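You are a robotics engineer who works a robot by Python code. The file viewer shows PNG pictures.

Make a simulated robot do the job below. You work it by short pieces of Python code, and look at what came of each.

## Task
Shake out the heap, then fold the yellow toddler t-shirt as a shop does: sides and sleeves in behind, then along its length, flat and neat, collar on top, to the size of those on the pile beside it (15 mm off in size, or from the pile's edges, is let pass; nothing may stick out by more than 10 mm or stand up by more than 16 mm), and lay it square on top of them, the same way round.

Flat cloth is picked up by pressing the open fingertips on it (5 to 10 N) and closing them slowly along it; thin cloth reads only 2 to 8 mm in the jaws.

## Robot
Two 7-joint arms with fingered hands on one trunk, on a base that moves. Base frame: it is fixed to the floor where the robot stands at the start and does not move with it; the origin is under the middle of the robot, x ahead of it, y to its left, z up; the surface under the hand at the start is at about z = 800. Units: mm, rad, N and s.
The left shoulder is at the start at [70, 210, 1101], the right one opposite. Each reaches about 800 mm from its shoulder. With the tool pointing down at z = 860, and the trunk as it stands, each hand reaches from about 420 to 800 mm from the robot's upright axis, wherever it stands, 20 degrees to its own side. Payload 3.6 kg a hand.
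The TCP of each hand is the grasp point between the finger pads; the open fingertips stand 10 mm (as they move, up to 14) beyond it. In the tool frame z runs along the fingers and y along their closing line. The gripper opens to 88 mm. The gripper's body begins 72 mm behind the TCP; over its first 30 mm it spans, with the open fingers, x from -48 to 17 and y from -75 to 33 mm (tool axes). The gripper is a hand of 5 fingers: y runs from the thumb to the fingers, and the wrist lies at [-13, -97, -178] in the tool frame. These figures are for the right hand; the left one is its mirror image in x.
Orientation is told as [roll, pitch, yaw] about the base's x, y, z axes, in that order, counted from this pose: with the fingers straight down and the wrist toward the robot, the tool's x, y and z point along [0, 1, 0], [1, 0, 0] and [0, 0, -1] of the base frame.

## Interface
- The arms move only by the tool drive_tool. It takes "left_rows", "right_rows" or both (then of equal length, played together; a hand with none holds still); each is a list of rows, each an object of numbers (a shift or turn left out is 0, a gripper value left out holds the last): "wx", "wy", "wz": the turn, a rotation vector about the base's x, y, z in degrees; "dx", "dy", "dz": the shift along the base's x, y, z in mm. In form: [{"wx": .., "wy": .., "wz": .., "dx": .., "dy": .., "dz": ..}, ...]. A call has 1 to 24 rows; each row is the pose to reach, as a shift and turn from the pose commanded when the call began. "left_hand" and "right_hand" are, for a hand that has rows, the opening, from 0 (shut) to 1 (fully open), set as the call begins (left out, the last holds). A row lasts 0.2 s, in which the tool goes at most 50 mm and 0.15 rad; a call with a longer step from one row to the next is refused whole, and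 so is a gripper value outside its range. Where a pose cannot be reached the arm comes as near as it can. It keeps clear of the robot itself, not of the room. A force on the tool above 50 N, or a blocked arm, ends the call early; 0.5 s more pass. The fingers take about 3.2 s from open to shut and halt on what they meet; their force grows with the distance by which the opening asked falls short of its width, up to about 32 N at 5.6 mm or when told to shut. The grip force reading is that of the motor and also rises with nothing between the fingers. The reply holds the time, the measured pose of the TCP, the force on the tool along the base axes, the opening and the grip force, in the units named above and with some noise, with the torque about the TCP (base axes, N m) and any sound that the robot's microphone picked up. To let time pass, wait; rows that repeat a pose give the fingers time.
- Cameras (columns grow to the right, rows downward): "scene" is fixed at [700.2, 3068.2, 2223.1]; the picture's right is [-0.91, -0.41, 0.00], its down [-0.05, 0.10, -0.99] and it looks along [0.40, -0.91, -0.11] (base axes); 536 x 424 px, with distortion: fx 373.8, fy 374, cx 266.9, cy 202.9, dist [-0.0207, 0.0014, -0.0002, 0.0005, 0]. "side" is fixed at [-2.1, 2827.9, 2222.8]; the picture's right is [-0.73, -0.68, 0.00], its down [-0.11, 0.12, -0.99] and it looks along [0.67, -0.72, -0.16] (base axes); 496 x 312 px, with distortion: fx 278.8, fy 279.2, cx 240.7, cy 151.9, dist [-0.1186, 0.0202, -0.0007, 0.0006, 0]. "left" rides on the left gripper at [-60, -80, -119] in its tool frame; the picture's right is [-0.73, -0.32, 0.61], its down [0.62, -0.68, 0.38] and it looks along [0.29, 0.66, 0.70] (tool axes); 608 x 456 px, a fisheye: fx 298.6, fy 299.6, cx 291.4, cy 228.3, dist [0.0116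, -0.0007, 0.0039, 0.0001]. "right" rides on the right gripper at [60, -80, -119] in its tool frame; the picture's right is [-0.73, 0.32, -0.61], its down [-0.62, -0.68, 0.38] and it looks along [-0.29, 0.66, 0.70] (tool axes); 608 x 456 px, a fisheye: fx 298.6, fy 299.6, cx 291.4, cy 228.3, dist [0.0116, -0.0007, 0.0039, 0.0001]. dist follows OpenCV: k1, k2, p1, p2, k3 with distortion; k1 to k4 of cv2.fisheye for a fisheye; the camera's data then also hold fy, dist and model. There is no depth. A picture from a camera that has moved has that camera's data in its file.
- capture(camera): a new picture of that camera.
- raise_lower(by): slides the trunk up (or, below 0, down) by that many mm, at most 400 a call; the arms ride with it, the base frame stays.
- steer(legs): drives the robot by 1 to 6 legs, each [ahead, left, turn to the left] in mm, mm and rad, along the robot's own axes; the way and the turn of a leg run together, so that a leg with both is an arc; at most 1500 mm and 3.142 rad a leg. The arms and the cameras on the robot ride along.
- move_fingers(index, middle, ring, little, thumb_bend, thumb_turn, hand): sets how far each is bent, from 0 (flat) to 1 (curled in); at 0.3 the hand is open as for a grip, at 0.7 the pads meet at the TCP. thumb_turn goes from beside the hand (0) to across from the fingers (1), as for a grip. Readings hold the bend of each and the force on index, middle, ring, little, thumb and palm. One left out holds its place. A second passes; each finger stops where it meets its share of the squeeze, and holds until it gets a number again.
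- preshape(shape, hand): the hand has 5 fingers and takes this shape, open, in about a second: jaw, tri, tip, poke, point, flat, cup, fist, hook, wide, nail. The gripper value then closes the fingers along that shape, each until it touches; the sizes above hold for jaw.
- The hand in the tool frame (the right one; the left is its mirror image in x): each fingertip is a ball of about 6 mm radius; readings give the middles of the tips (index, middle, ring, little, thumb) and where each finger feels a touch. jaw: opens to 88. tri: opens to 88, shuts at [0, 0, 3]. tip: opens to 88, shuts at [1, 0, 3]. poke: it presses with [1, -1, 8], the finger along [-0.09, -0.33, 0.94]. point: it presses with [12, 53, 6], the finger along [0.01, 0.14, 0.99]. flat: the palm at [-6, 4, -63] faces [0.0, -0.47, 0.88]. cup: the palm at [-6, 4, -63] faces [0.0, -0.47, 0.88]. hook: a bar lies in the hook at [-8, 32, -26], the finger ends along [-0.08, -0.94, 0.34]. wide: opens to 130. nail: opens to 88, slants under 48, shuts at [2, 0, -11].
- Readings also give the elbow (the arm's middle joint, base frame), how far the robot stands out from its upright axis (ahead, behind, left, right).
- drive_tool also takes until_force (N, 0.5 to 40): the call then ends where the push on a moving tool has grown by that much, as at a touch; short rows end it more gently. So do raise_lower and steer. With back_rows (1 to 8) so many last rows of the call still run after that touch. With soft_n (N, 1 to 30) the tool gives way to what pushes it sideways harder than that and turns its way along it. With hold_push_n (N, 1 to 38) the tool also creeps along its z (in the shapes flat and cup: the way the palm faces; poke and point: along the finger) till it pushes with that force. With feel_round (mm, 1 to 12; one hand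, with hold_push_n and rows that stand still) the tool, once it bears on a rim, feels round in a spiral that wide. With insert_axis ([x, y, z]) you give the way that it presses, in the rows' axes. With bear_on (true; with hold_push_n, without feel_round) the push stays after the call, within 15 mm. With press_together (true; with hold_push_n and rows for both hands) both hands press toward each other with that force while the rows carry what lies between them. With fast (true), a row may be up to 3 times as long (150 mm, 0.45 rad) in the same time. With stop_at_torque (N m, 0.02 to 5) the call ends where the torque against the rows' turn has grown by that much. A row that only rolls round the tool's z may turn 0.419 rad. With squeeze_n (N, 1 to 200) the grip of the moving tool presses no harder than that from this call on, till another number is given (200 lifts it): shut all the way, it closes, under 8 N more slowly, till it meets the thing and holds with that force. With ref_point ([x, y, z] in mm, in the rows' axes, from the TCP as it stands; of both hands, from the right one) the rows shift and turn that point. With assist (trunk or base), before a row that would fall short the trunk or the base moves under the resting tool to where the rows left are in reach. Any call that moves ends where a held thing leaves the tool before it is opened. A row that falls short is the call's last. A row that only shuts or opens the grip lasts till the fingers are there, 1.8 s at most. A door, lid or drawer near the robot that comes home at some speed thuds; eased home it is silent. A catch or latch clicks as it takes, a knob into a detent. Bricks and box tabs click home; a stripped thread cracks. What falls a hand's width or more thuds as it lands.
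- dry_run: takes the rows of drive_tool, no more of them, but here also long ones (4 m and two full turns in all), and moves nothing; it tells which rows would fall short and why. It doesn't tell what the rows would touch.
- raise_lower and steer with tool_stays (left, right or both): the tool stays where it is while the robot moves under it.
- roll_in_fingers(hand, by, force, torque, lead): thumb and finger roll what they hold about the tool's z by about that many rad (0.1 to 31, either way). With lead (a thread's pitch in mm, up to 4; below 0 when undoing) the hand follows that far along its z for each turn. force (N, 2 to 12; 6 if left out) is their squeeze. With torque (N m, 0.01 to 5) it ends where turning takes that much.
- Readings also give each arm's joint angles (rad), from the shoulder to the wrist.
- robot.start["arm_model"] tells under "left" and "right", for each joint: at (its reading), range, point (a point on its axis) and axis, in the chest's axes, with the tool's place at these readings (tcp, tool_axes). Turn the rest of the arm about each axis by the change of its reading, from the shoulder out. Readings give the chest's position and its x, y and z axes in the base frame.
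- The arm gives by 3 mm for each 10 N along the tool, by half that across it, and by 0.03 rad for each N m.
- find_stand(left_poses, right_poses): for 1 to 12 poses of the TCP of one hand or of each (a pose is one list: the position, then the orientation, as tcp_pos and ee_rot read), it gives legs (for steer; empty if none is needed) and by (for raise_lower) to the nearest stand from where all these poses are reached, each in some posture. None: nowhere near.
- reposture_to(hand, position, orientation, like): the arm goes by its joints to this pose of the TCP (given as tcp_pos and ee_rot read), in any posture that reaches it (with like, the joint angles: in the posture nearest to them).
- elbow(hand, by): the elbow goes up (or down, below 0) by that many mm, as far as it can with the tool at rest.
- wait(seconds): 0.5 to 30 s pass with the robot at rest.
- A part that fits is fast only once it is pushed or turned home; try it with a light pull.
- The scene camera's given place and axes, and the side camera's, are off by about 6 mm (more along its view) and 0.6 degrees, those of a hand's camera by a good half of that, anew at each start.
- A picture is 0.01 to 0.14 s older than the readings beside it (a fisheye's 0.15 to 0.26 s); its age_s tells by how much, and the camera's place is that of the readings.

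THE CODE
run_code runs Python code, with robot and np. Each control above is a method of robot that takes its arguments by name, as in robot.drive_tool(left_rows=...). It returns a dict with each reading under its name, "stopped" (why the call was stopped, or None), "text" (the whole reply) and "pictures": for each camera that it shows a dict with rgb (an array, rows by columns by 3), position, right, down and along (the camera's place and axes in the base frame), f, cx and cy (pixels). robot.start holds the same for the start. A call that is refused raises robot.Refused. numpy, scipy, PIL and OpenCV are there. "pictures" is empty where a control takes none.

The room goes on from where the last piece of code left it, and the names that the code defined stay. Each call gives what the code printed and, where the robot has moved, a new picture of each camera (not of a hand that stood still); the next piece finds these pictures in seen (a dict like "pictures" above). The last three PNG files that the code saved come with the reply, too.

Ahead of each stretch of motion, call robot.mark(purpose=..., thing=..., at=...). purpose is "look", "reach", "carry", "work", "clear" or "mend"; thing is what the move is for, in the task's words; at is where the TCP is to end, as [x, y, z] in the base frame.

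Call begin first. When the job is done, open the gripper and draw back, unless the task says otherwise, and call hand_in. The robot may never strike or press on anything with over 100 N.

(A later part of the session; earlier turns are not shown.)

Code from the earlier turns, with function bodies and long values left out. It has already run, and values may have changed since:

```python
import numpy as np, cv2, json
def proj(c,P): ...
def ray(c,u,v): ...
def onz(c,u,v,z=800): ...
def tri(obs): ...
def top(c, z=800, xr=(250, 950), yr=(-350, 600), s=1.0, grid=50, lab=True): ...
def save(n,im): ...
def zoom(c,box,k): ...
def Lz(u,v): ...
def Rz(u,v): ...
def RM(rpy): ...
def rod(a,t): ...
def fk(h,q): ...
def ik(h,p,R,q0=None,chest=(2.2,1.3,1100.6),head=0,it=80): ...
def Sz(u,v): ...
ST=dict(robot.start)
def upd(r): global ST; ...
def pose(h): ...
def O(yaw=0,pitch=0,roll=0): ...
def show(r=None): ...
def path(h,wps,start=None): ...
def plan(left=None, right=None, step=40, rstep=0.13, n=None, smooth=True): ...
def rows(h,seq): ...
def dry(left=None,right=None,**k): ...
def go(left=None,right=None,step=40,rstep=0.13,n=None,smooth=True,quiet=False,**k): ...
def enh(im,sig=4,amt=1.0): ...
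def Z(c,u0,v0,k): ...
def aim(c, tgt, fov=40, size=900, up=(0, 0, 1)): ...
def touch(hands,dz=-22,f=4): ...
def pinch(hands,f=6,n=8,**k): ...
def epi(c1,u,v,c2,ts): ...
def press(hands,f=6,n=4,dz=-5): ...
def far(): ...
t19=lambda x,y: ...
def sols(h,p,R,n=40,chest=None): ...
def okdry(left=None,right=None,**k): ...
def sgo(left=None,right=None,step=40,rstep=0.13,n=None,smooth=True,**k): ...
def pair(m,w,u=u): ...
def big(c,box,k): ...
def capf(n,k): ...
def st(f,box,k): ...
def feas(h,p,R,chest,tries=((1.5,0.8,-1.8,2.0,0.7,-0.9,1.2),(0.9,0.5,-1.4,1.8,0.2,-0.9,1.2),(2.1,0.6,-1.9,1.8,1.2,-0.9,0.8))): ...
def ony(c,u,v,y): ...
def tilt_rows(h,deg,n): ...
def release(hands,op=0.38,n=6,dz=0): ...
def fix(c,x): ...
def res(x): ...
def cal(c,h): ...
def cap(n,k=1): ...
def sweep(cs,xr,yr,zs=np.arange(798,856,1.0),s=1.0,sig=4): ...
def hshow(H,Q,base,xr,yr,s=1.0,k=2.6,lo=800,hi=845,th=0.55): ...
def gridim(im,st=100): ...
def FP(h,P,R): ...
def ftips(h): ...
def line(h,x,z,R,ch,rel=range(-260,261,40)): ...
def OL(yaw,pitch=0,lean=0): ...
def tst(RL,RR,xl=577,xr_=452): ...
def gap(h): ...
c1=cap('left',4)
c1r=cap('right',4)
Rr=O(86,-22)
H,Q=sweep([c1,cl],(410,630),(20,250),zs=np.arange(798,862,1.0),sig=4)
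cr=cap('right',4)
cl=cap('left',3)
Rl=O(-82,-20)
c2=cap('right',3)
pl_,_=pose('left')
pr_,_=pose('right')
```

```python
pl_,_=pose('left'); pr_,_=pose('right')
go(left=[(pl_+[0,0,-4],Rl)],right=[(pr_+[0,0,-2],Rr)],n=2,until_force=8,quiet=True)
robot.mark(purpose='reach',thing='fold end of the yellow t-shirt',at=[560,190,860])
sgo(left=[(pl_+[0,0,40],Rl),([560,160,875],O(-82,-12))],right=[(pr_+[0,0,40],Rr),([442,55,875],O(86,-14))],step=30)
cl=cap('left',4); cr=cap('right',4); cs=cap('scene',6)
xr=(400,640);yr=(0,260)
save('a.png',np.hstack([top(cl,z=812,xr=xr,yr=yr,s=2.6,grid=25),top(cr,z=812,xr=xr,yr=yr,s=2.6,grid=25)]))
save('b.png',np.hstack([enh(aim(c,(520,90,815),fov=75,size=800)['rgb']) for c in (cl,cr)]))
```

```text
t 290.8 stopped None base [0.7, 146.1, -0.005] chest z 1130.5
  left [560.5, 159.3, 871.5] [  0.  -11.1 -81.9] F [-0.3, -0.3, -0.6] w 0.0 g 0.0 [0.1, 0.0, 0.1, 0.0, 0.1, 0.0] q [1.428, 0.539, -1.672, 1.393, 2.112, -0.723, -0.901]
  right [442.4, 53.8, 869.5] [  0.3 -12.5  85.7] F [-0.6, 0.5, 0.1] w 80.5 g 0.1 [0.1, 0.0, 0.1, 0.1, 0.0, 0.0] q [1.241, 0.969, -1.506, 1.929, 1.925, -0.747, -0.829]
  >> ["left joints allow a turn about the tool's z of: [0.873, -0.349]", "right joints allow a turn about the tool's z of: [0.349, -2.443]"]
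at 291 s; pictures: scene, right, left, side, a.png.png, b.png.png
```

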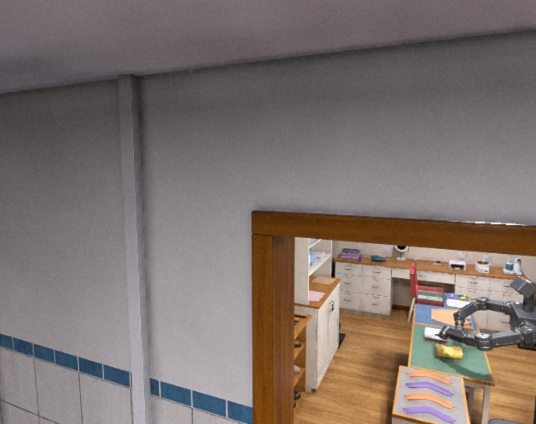

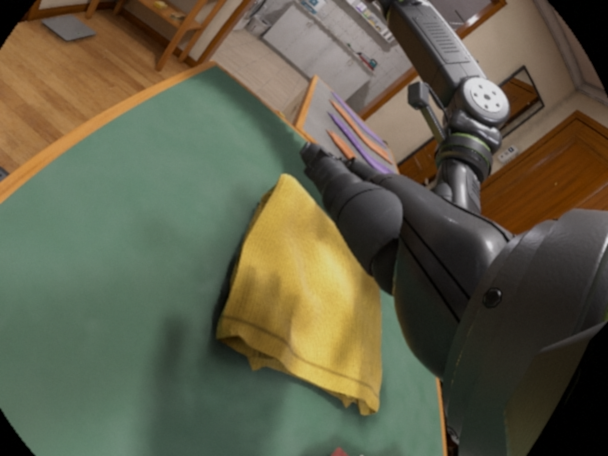

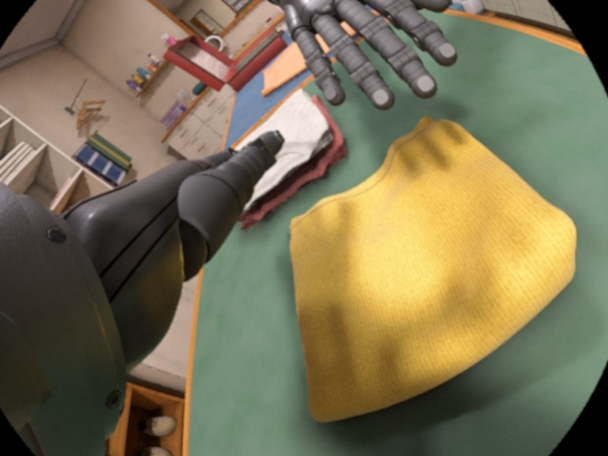

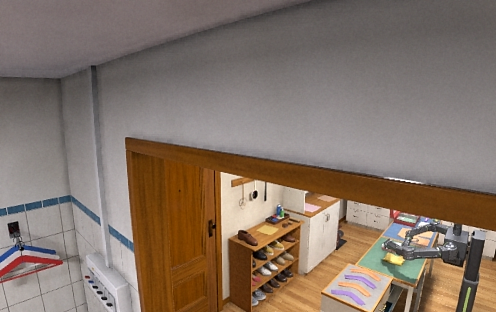

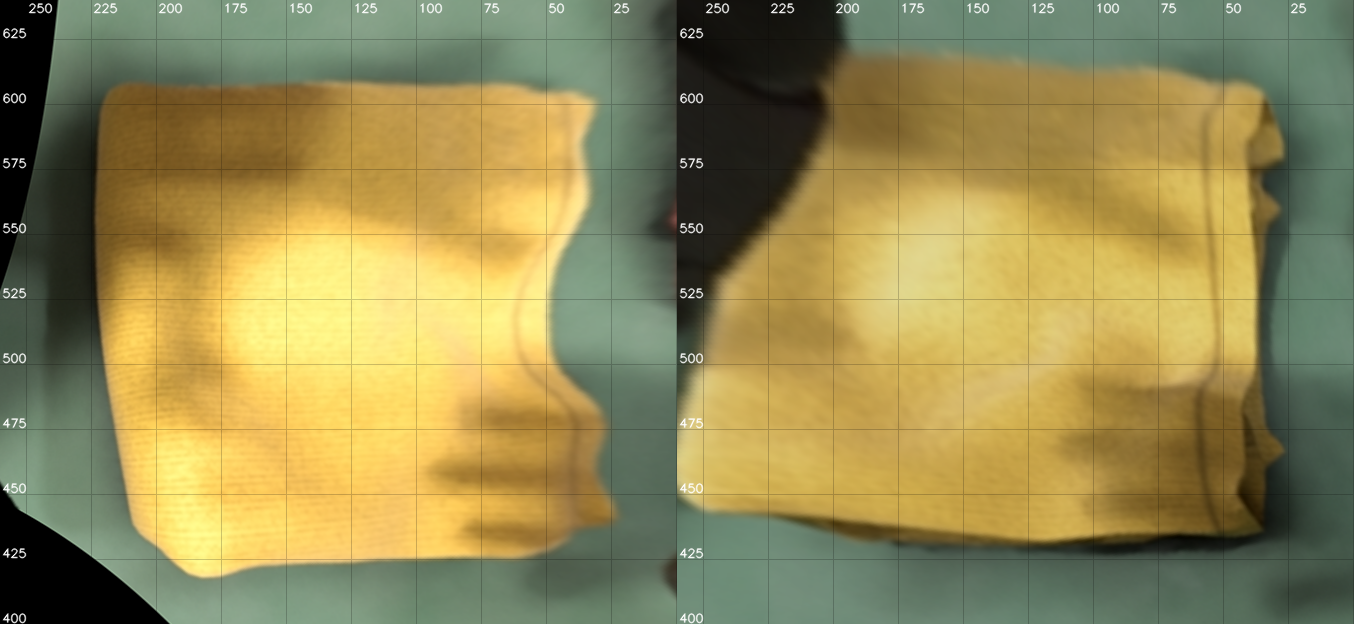

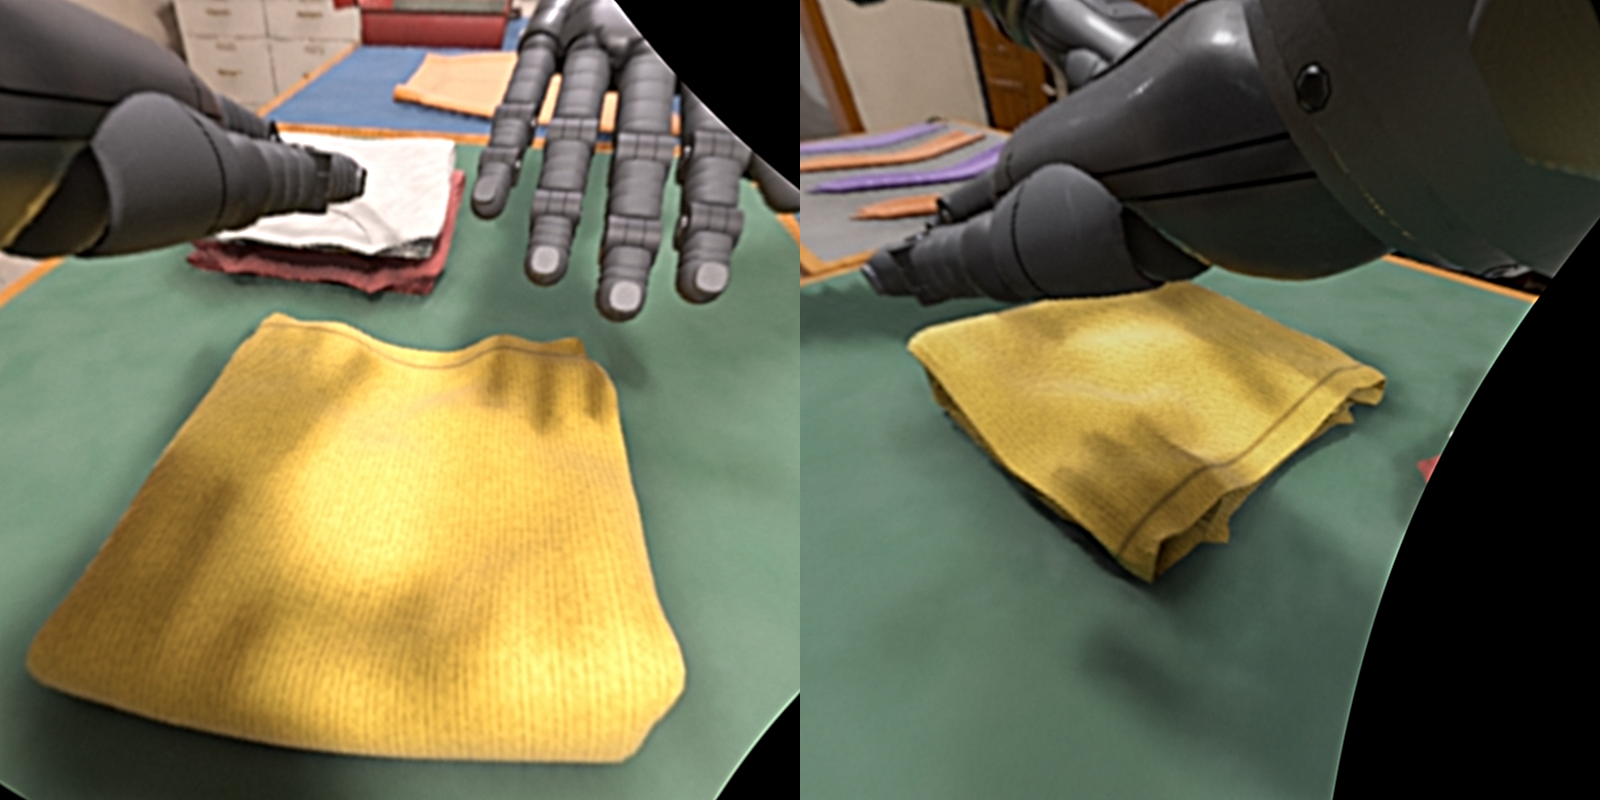

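```python
c0l,c0r=cl,cr
robot.mark(purpose='reach',thing='fold end of the yellow t-shirt',at=[582,215,865])
upd(robot.preshape(shape='tip',hand='left')); upd(robot.preshape(shape='tip',hand='right'))
RL=OL(-86,-5,15); RR=OL(88,1,8)
sgo(left=[([580,218,872],RL)],right=[([454,212,872],RR)],step=35,left_hand=0.32,right_hand=0.32)
cl=cap('left',4); cr=cap('right',4)
xr=(400,640);yr=(120,280)
save('a.png',np.hstack([top(c,z=812,xr=xr,yr=yr,s=3,grid=25) for c in (cl,cr,c0l)]))
save('b.png',np.hstack([enh(aim(c,(520,205,815),fov=85,size=800)['rgb']) for c in (cl,cr)]))
print(cl['position'],cr['position'],c0l['position']); print(ftips('left')[[0,4]],ftips('right')[[0,4]])
```

```text
t 295.0 stopped None base [0.7, 146.1, -0.005] chest z 1130.2
  left [579.9, 217.8, 872.4] [ 14.9  -5.8 -87.7] F [-0.3, -0.4, 0.3] w 29.0 g 0.1 [0.0, 0.0, 0.0, 0.1, 0.0, 0.0] q [1.485, 0.667, -1.733, 1.499, 1.969, -0.654, -1.021]
  right [454.5, 212.1, 872.2] [-7.8  0.9 88. ] F [-0.1, 0.0, -0.1] w 29.5 g 0.0 [0.0, 0.0, 0.0, 0.1, 0.1, 0.0] q [1.464, 0.414, -1.689, 1.805, 1.391, -0.794, -0.159]
  >> ["left joints allow a turn about the tool's z of: [1.571, -0.175]", "right joints allow a turn about the tool's z of: [2.443, -1.745]"]
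[488.8 306.4 962.4] [372.2 133.4 985.6] [487.5 253.7 971.4]
[[582. 198. 871.]
 [579. 239. 868.]] [[455. 232. 869.]
 [454. 192. 870.]]
at 295 s; pictures: scene, right, left, side, a.png.png, b.png.png
```

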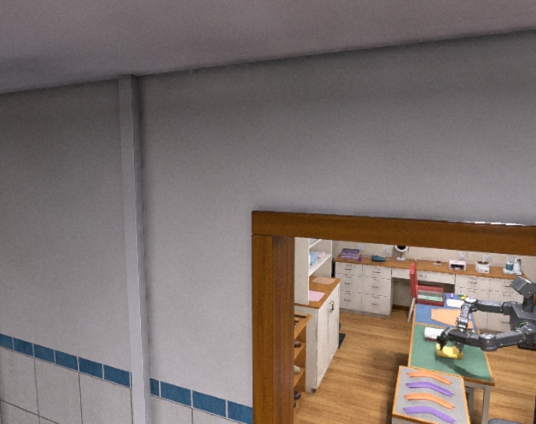

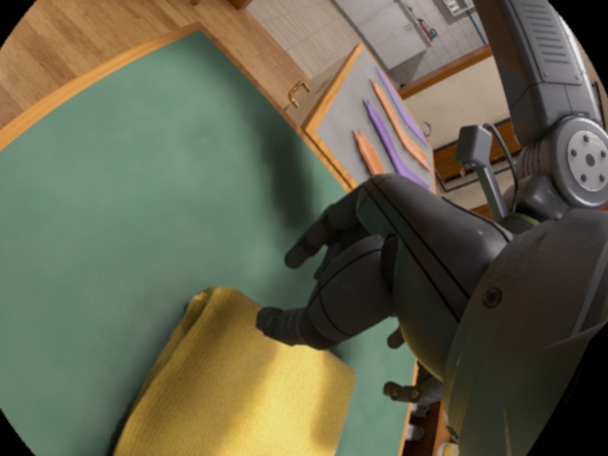

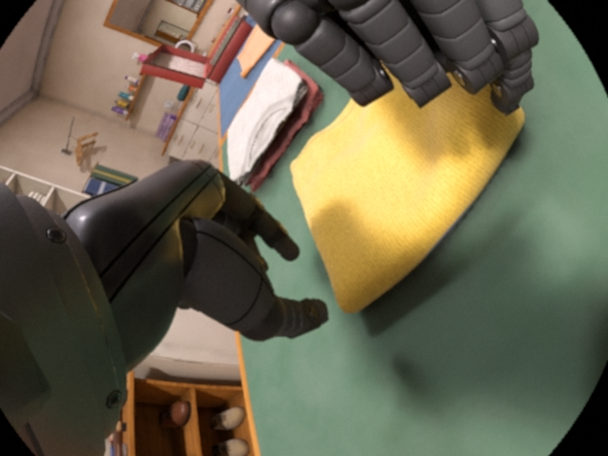

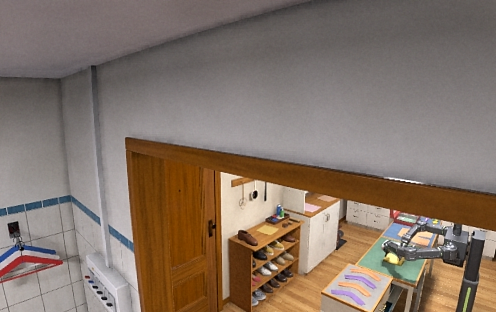

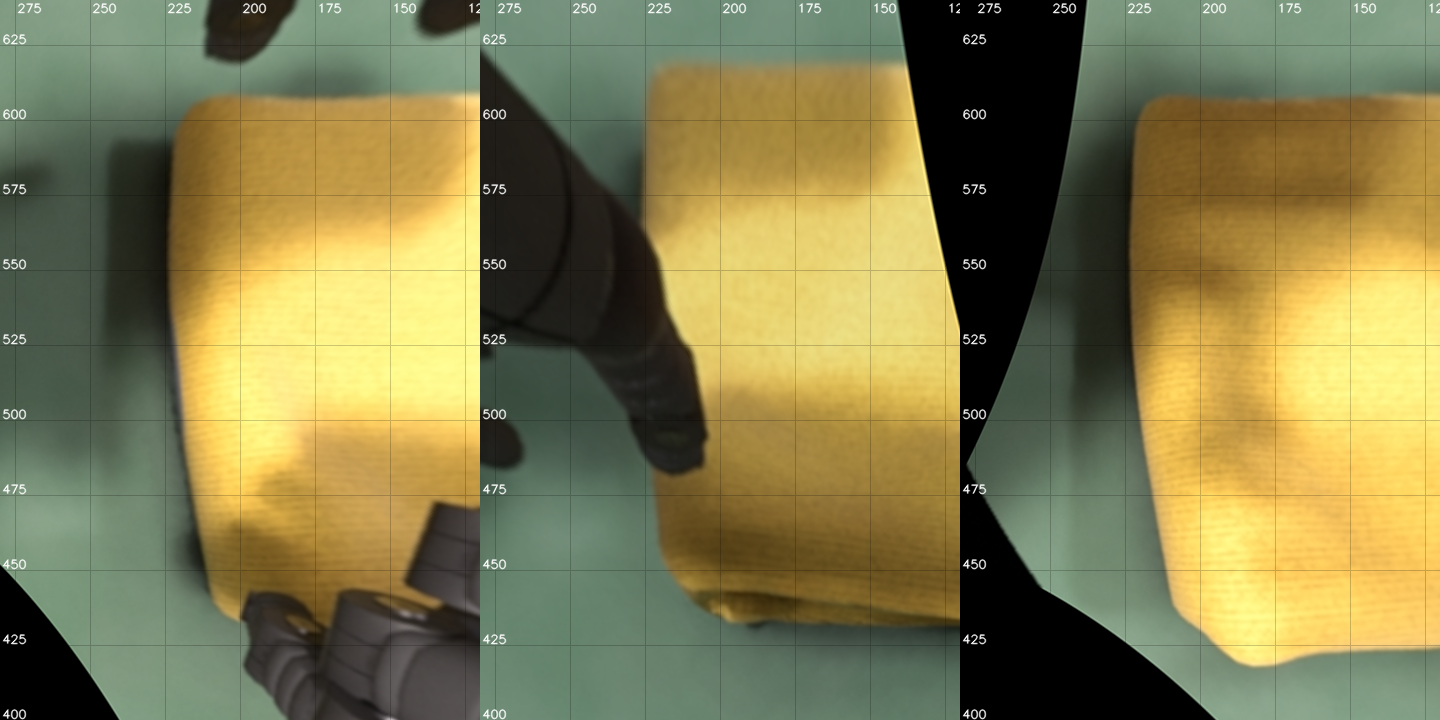

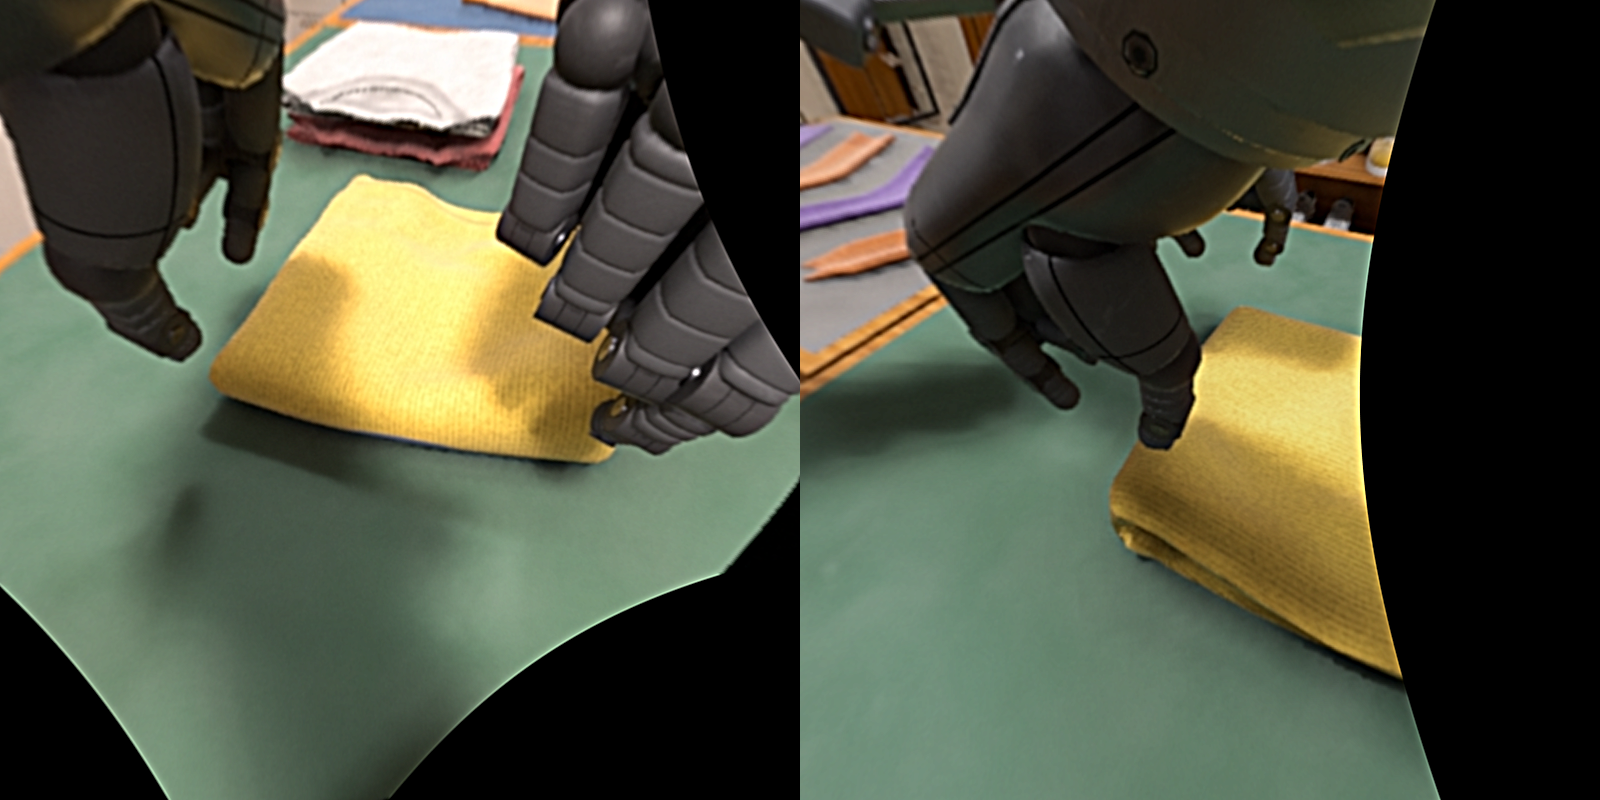

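```python
RL=OL(-86,-5,15); RR=OL(88,4.5,8)
robot.mark(purpose='reach',thing='fold end of the yellow t-shirt',at=[581,219,813])
sgo(left=[([580,220,845],RL),([579,220,821],RL)],right=[([457,214,845],RR),([456,214,821],RR)],step=16,left_hand=0.29,right_hand=0.29,quiet=True)
press(['left','right'],f=6)
print(ftips('left')[[0,4]],ftips('right')[[0,4]],ST['left_finger forces'],ST['right_finger forces'])
cl=cap('left',3); cr=cap('right',3)
save('b.png',np.hstack([enh(aim(c,(520,210,815),fov=90,size=800)['rgb']) for c in (cl,cr)]))
```

```text
t 297.6 stopped None base [0.7, 146.1, -0.005] chest z 1130.3
  left [579.0, 219.8, 814.6] [ 14.9  -6.  -87.2] F [-1.0, 0.3, 4.3] w 23.5 g 0.1 [0.1, 0.0, 0.1, 0.1, 0.0, 0.1] q [1.347, 0.637, -1.709, 1.421, 1.951, -0.597, -1.112]
  right [455.4, 213.6, 817.0] [-8.3  4.2 87.4] F [-0.7, 0.1, 4.8] w 25.0 g 0.1 [0.0, 0.0, 0.1, 0.0, 0.0, 0.1] q [1.382, 0.356, -1.749, 1.723, 1.283, -0.775, -0.141]
  >> ["left joints allow a turn about the tool's z of: [1.92, -0.175]", "right joints allow a turn about the tool's z of: [2.269, -1.745]"]
[[582. 200. 813.]
 [579. 239. 810.]] [[458. 232. 812.]
 [454. 194. 817.]] [0.1, 0.0, 0.1, 0.1, 0.0, 0.1] [0.0, 0.0, 0.1, 0.0, 0.0, 0.1]
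at 298 s; pictures: scene, right, left, side, b.png.png
```

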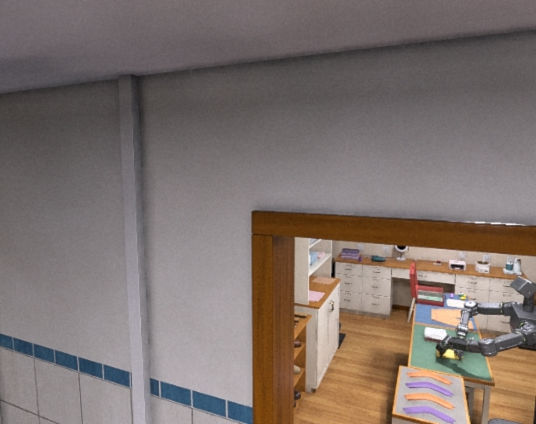

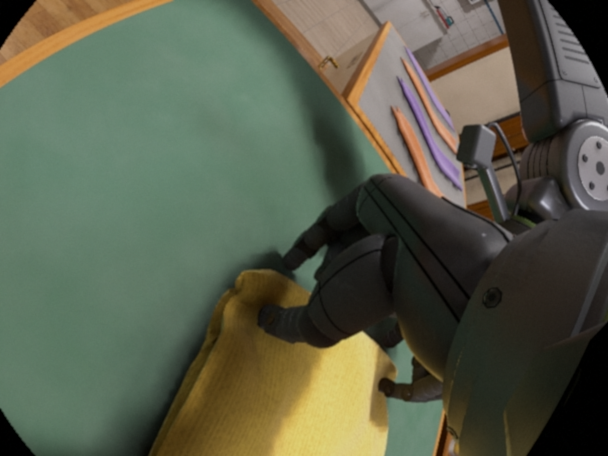

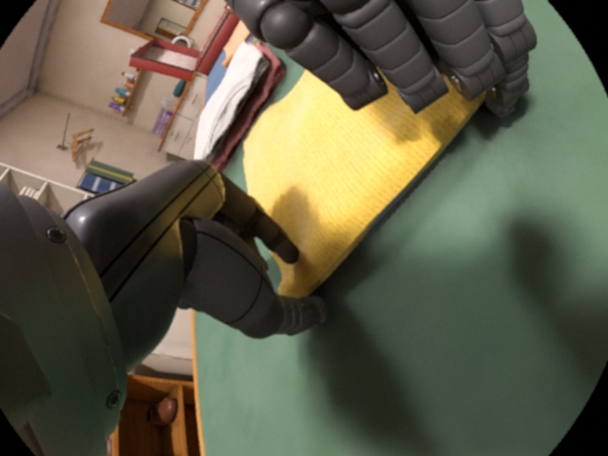

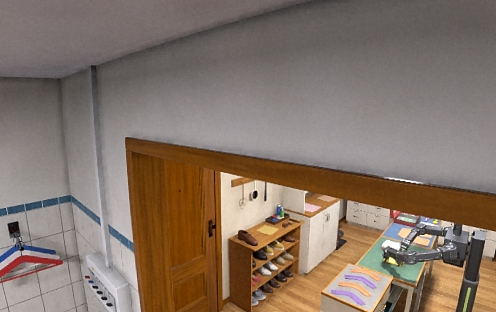

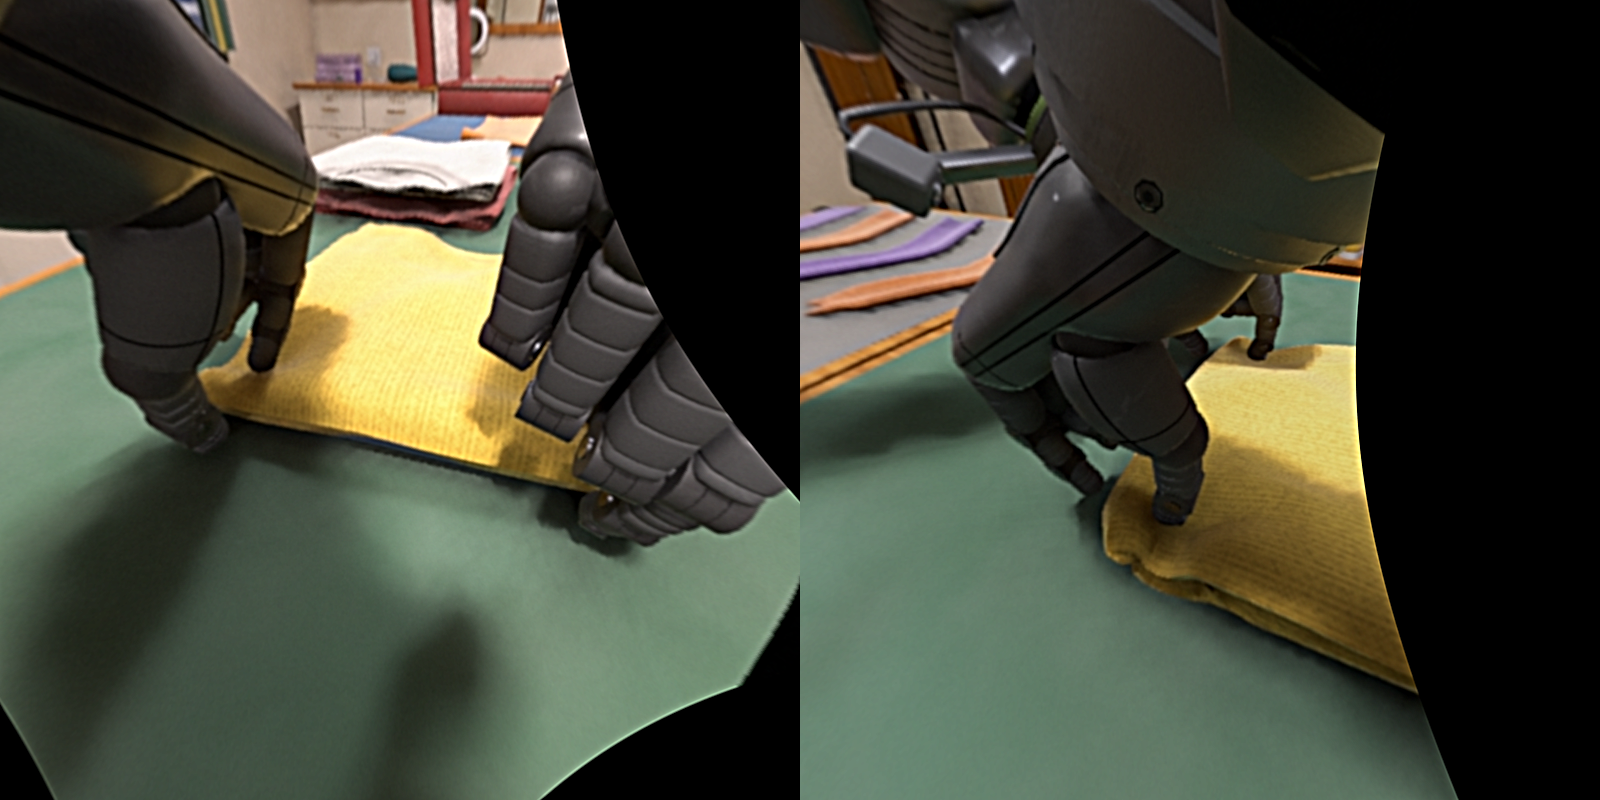

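```python
def retilt(h,Rn,k):
    p,R=pose(h); t=np.array(ST[h+'_fingertips'][k]); P=p+R@t
    return (P-Rn@t+[0,0,-1.2],Rn)
RL=OL(-86,-8.5,15); RR=OL(88,10,8)
robot.mark(purpose='work',thing='fold end of the yellow t-shirt',at=[580,208,813])
sgo(left=[retilt('left',RL,0)],right=[retilt('right',RR,4)],n=2,quiet=True)
print(ftips('left')[[0,4]],ftips('right')[[0,4]],ST['left_finger forces'],ST['right_finger forces'])
rw=[dict(dy=-min(11,3.0*(i+1))) for i in range(7)]
r=upd(robot.drive_tool(left_rows=rw,right_rows=rw,left_hand=0,right_hand=0,hold_push_n=6,squeeze_n=14)); show()
print(gap('left'),gap('right'),ftips('left')[[0,4]],ftips('right')[[0,4]])
cl=cap('left',3); cr=cap('right',3)
save('b.png',np.hstack([enh(aim(c,(520,205,815),fov=90,size=800)['rgb']) for c in (cl,cr)]))
```

```text
[[581. 201. 813.]
 [580. 239. 807.]] [[458. 232. 809.]
 [454. 196. 816.]] [0.0, 0.1, 0.0, 0.0, 2.3, 0.0] [1.7, 0.0, 0.1, 0.0, 0.0, 0.1]
t 300.6 stopped None base [0.8, 146.1, -0.005] chest z 1130.2
  left [580.3, 209.2, 815.9] [ 15.7  -9.5 -88.5] F [0.6, 0.3, 7.7] w 0.0 g 14.1 [0.0, 0.0, 0.0, 0.0, 0.0, 0.1] q [1.293, 0.63, -1.642, 1.4, 2.0, -0.593, -1.201]
  right [455.3, 203.6, 817.0] [-8.2  9.6 86.4] F [-0.8, 2.1, 5.7] w 0.0 g 14.0 [0.0, 0.0, 0.1, 0.0, 0.1, 0.0] q [1.412, 0.332, -1.763, 1.712, 1.292, -0.864, -0.112]
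  >> ["left joints allow a turn about the tool's z of: [2.094, -0.175]", "right joints allow a turn about the tool's z of: [2.094, -1.396]"]
14.4 12.7 [[581. 204. 813.]
 [582. 218. 812.]] [[455. 208. 812.]
 [456. 196. 816.]]
at 301 s; pictures: scene, right, left, side, b.png.png
```

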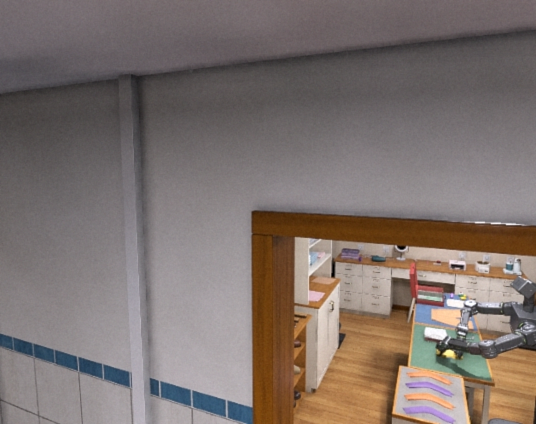

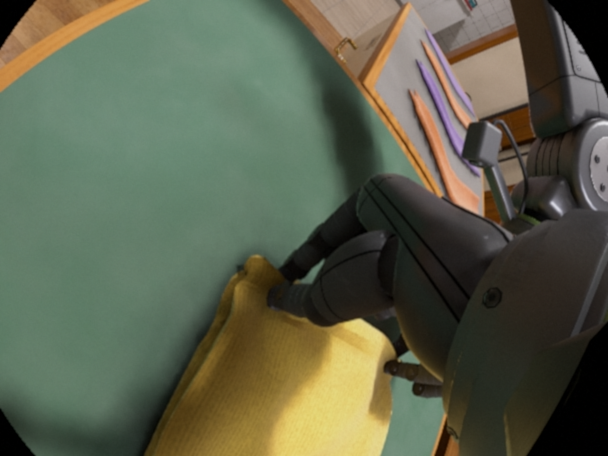

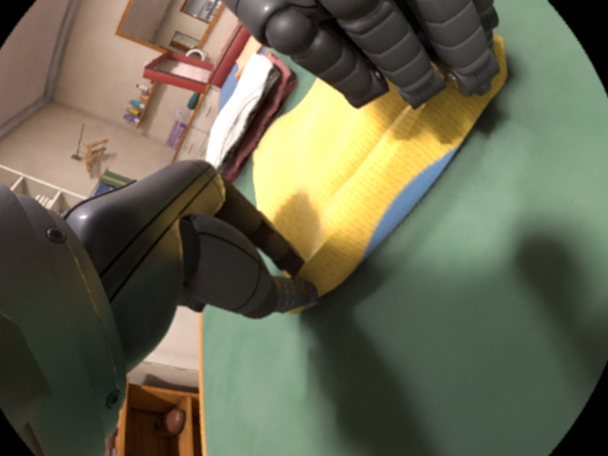

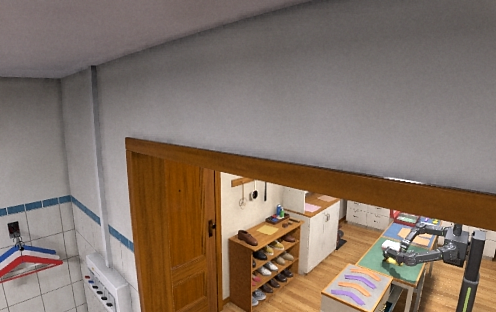

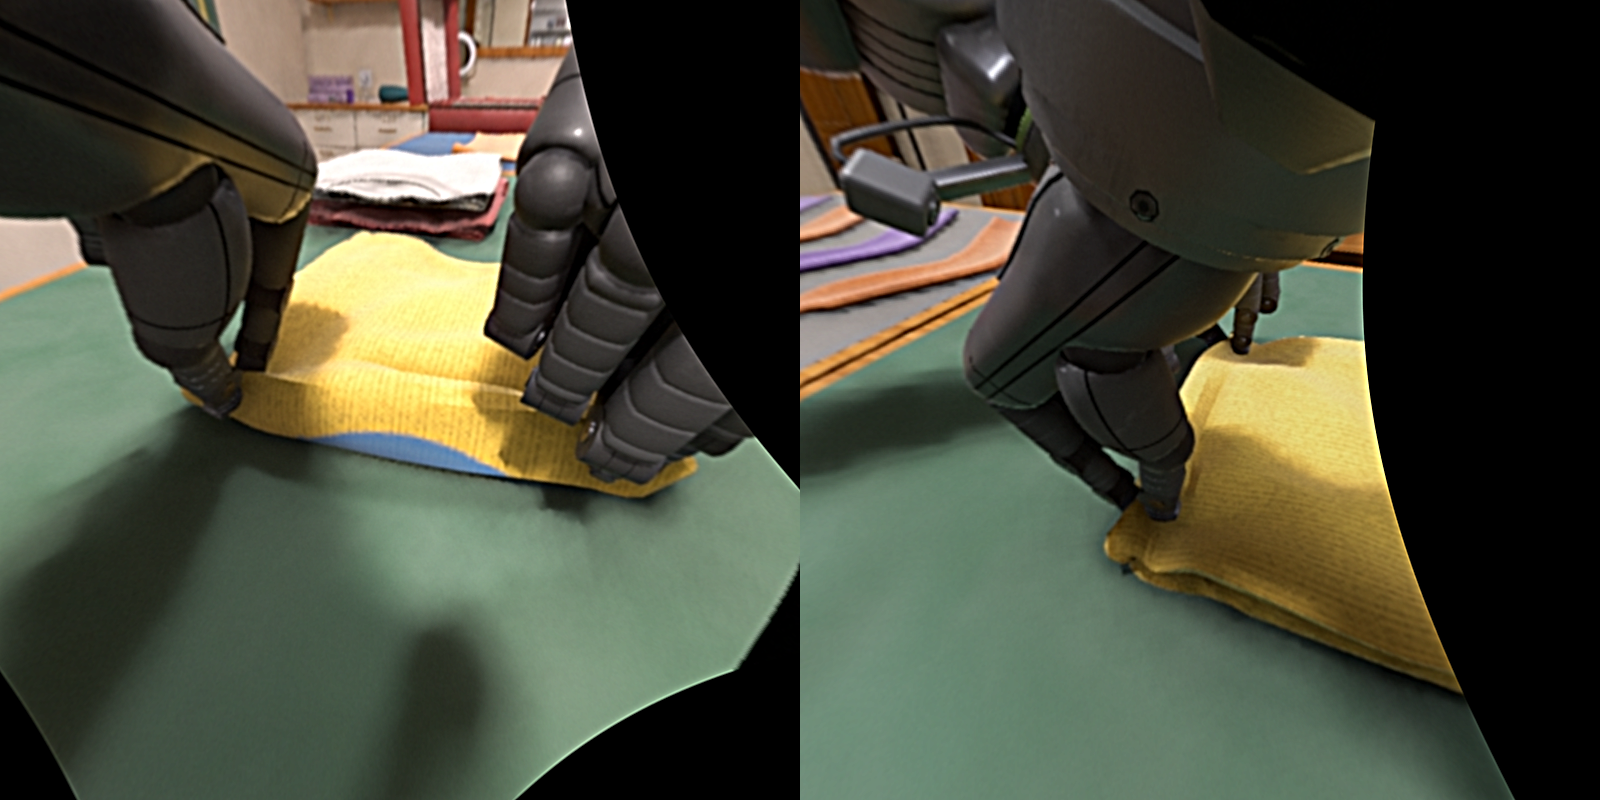

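```python
robot.mark(purpose='mend',thing='fold end of the yellow t-shirt',at=[580,202,860])
sgo(right=[([455,208,822],RR)],n=4,right_hand=0.36,quiet=True)
RRw=OL(88,30,5)
print(okdry(right=[([462,232,850],OL(88,22,6)),([470,225,826],RRw),([470,205,824],RRw)]))
sgo(left=[([580,207,835],RL),([579,201,862],RL)],right=[([457,218,842],OL(88,15,7)),([462,238,852],OL(88,24,6))],step=12)
print(gap('left'))
cl=cap('left',4); cr=cap('right',4); cs=cap('scene',6)
save('b.png',np.hstack([enh(aim(c,(520,205,825),fov=85,size=800)['rgb']) for c in (cl,cr)])); save('c.png',big(cs,(415,325,490,382),10))
```

```text
True
t 303.7 stopped None base [0.7, 146.1, -0.005] chest z 1130.2
  left [578.0, 202.0, 858.6] [ 15.   -9.2 -88.3] F [-0.5, 0.0, -0.2] w 0.0 g 14.0 [0.0, 0.0, 0.0, 0.0, 0.0, 0.0] q [1.384, 0.649, -1.646, 1.48, 1.957, -0.637, -1.063]
  right [461.8, 238.3, 851.8] [-6.5 23.6 85.3] F [-0.5, -1.1, -0.3] w 31.5 g 0.0 [0.1, 0.0, 0.0, 0.0, 0.1, 0.1] q [1.518, 0.072, -1.745, 1.484, 1.45, -1.147, -0.103]
  >> ["left joints allow a turn about the tool's z of: [1.745, -0.175]", "right joints allow a turn about the tool's z of: [1.571, -0.524]"]
13.4
at 304 s; pictures: scene, right, left, side, b.png.png, c.png.png
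```

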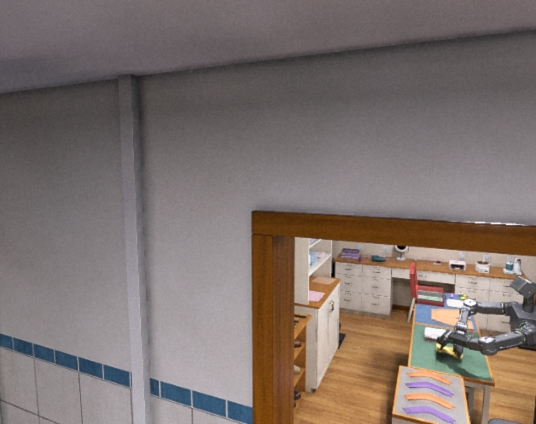

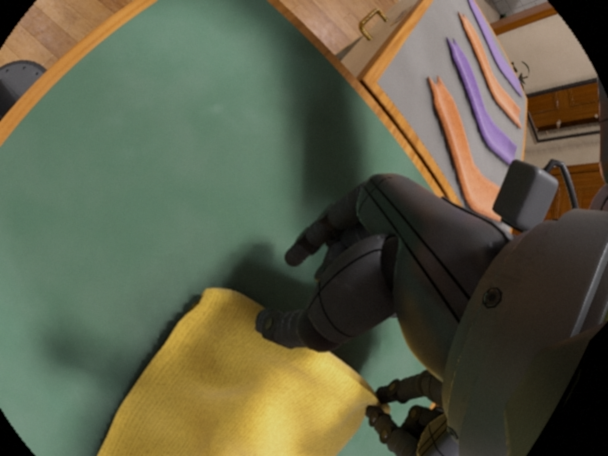

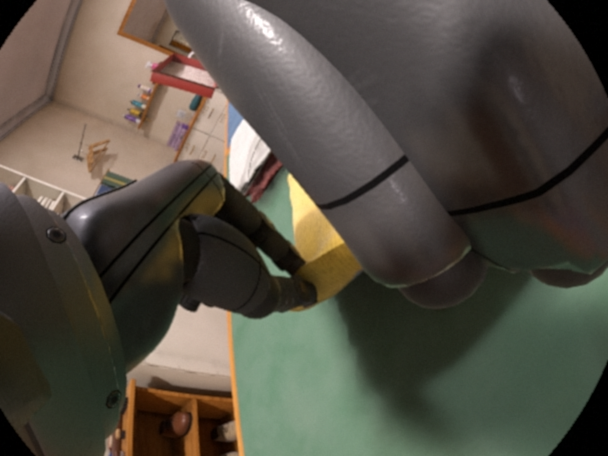

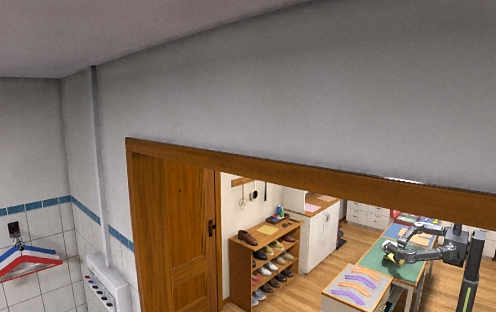

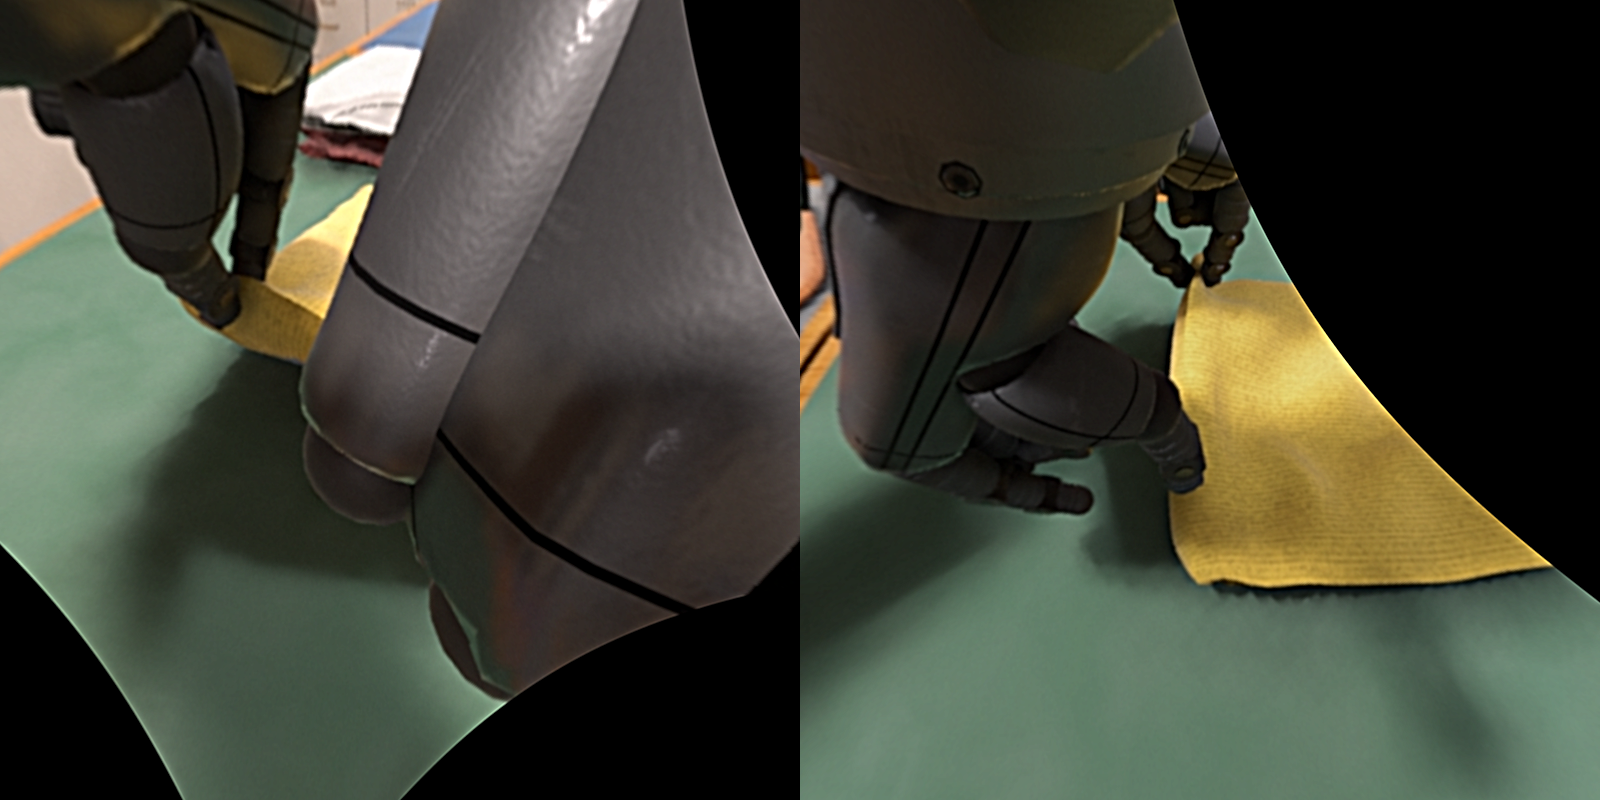

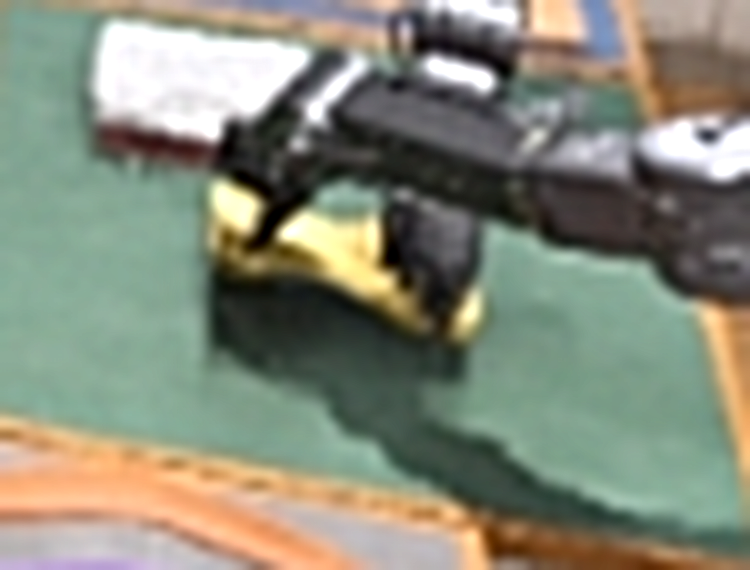

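```python
RLw=OL(-88,-20,3); RRw=OL(88,30,8)
sgo(left=[([578,199,868],RLw)],right=[([474,234,826],RRw)],step=12,right_hand=0.40)
print(gap('left'),ftips('left')[[0,4]],ftips('right'))
cl=cap('left',4); cr=cap('right',4); cs=cap('scene',6)
save('b.png',np.hstack([enh(aim(c,(510,210,825),fov=75,size=800)['rgb']) for c in (cl,cr)])); save('c.png',big(cs,(415,325,490,382),10))
print(cl['position'],cr['position'])
```

```text
t 304.9 stopped None base [0.7, 146.1, -0.005] chest z 1130.2
  left [578.3, 198.3, 867.8] [  3.  -20.2 -89. ] F [-1.2, -0.1, -0.3] w 0.0 g 13.6 [0.0, 0.0, 0.0, 0.0, 0.0, 0.0] q [1.25, 0.586, -1.436, 1.239, 2.269, -0.902, -1.314]
  right [474.2, 233.7, 826.3] [-9.3 29.1 83.5] F [-0.8, -0.6, 0.3] w 34.0 g 0.1 [0.0, 0.0, 0.1, 0.0, 0.0, 0.0] q [1.496, 0.002, -1.801, 1.381, 1.407, -1.18, -0.115]
  >> ["left joints allow a turn about the tool's z of: [0.698, -0.349]", "right joints allow a turn about the tool's z of: [1.396, -0.698]"]
13.2 [[577. 193. 866.]
 [580. 205. 862.]] [[477. 252. 812.]
 [476. 251. 863.]
 [489. 251. 872.]
 [499. 253. 879.]
 [472. 212. 836.]]
[511.2 314.6 947.5] [390.1 224.2 962.8]
at 305 s; pictures: scene, right, left, side, b.png.png, c.png.png
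```

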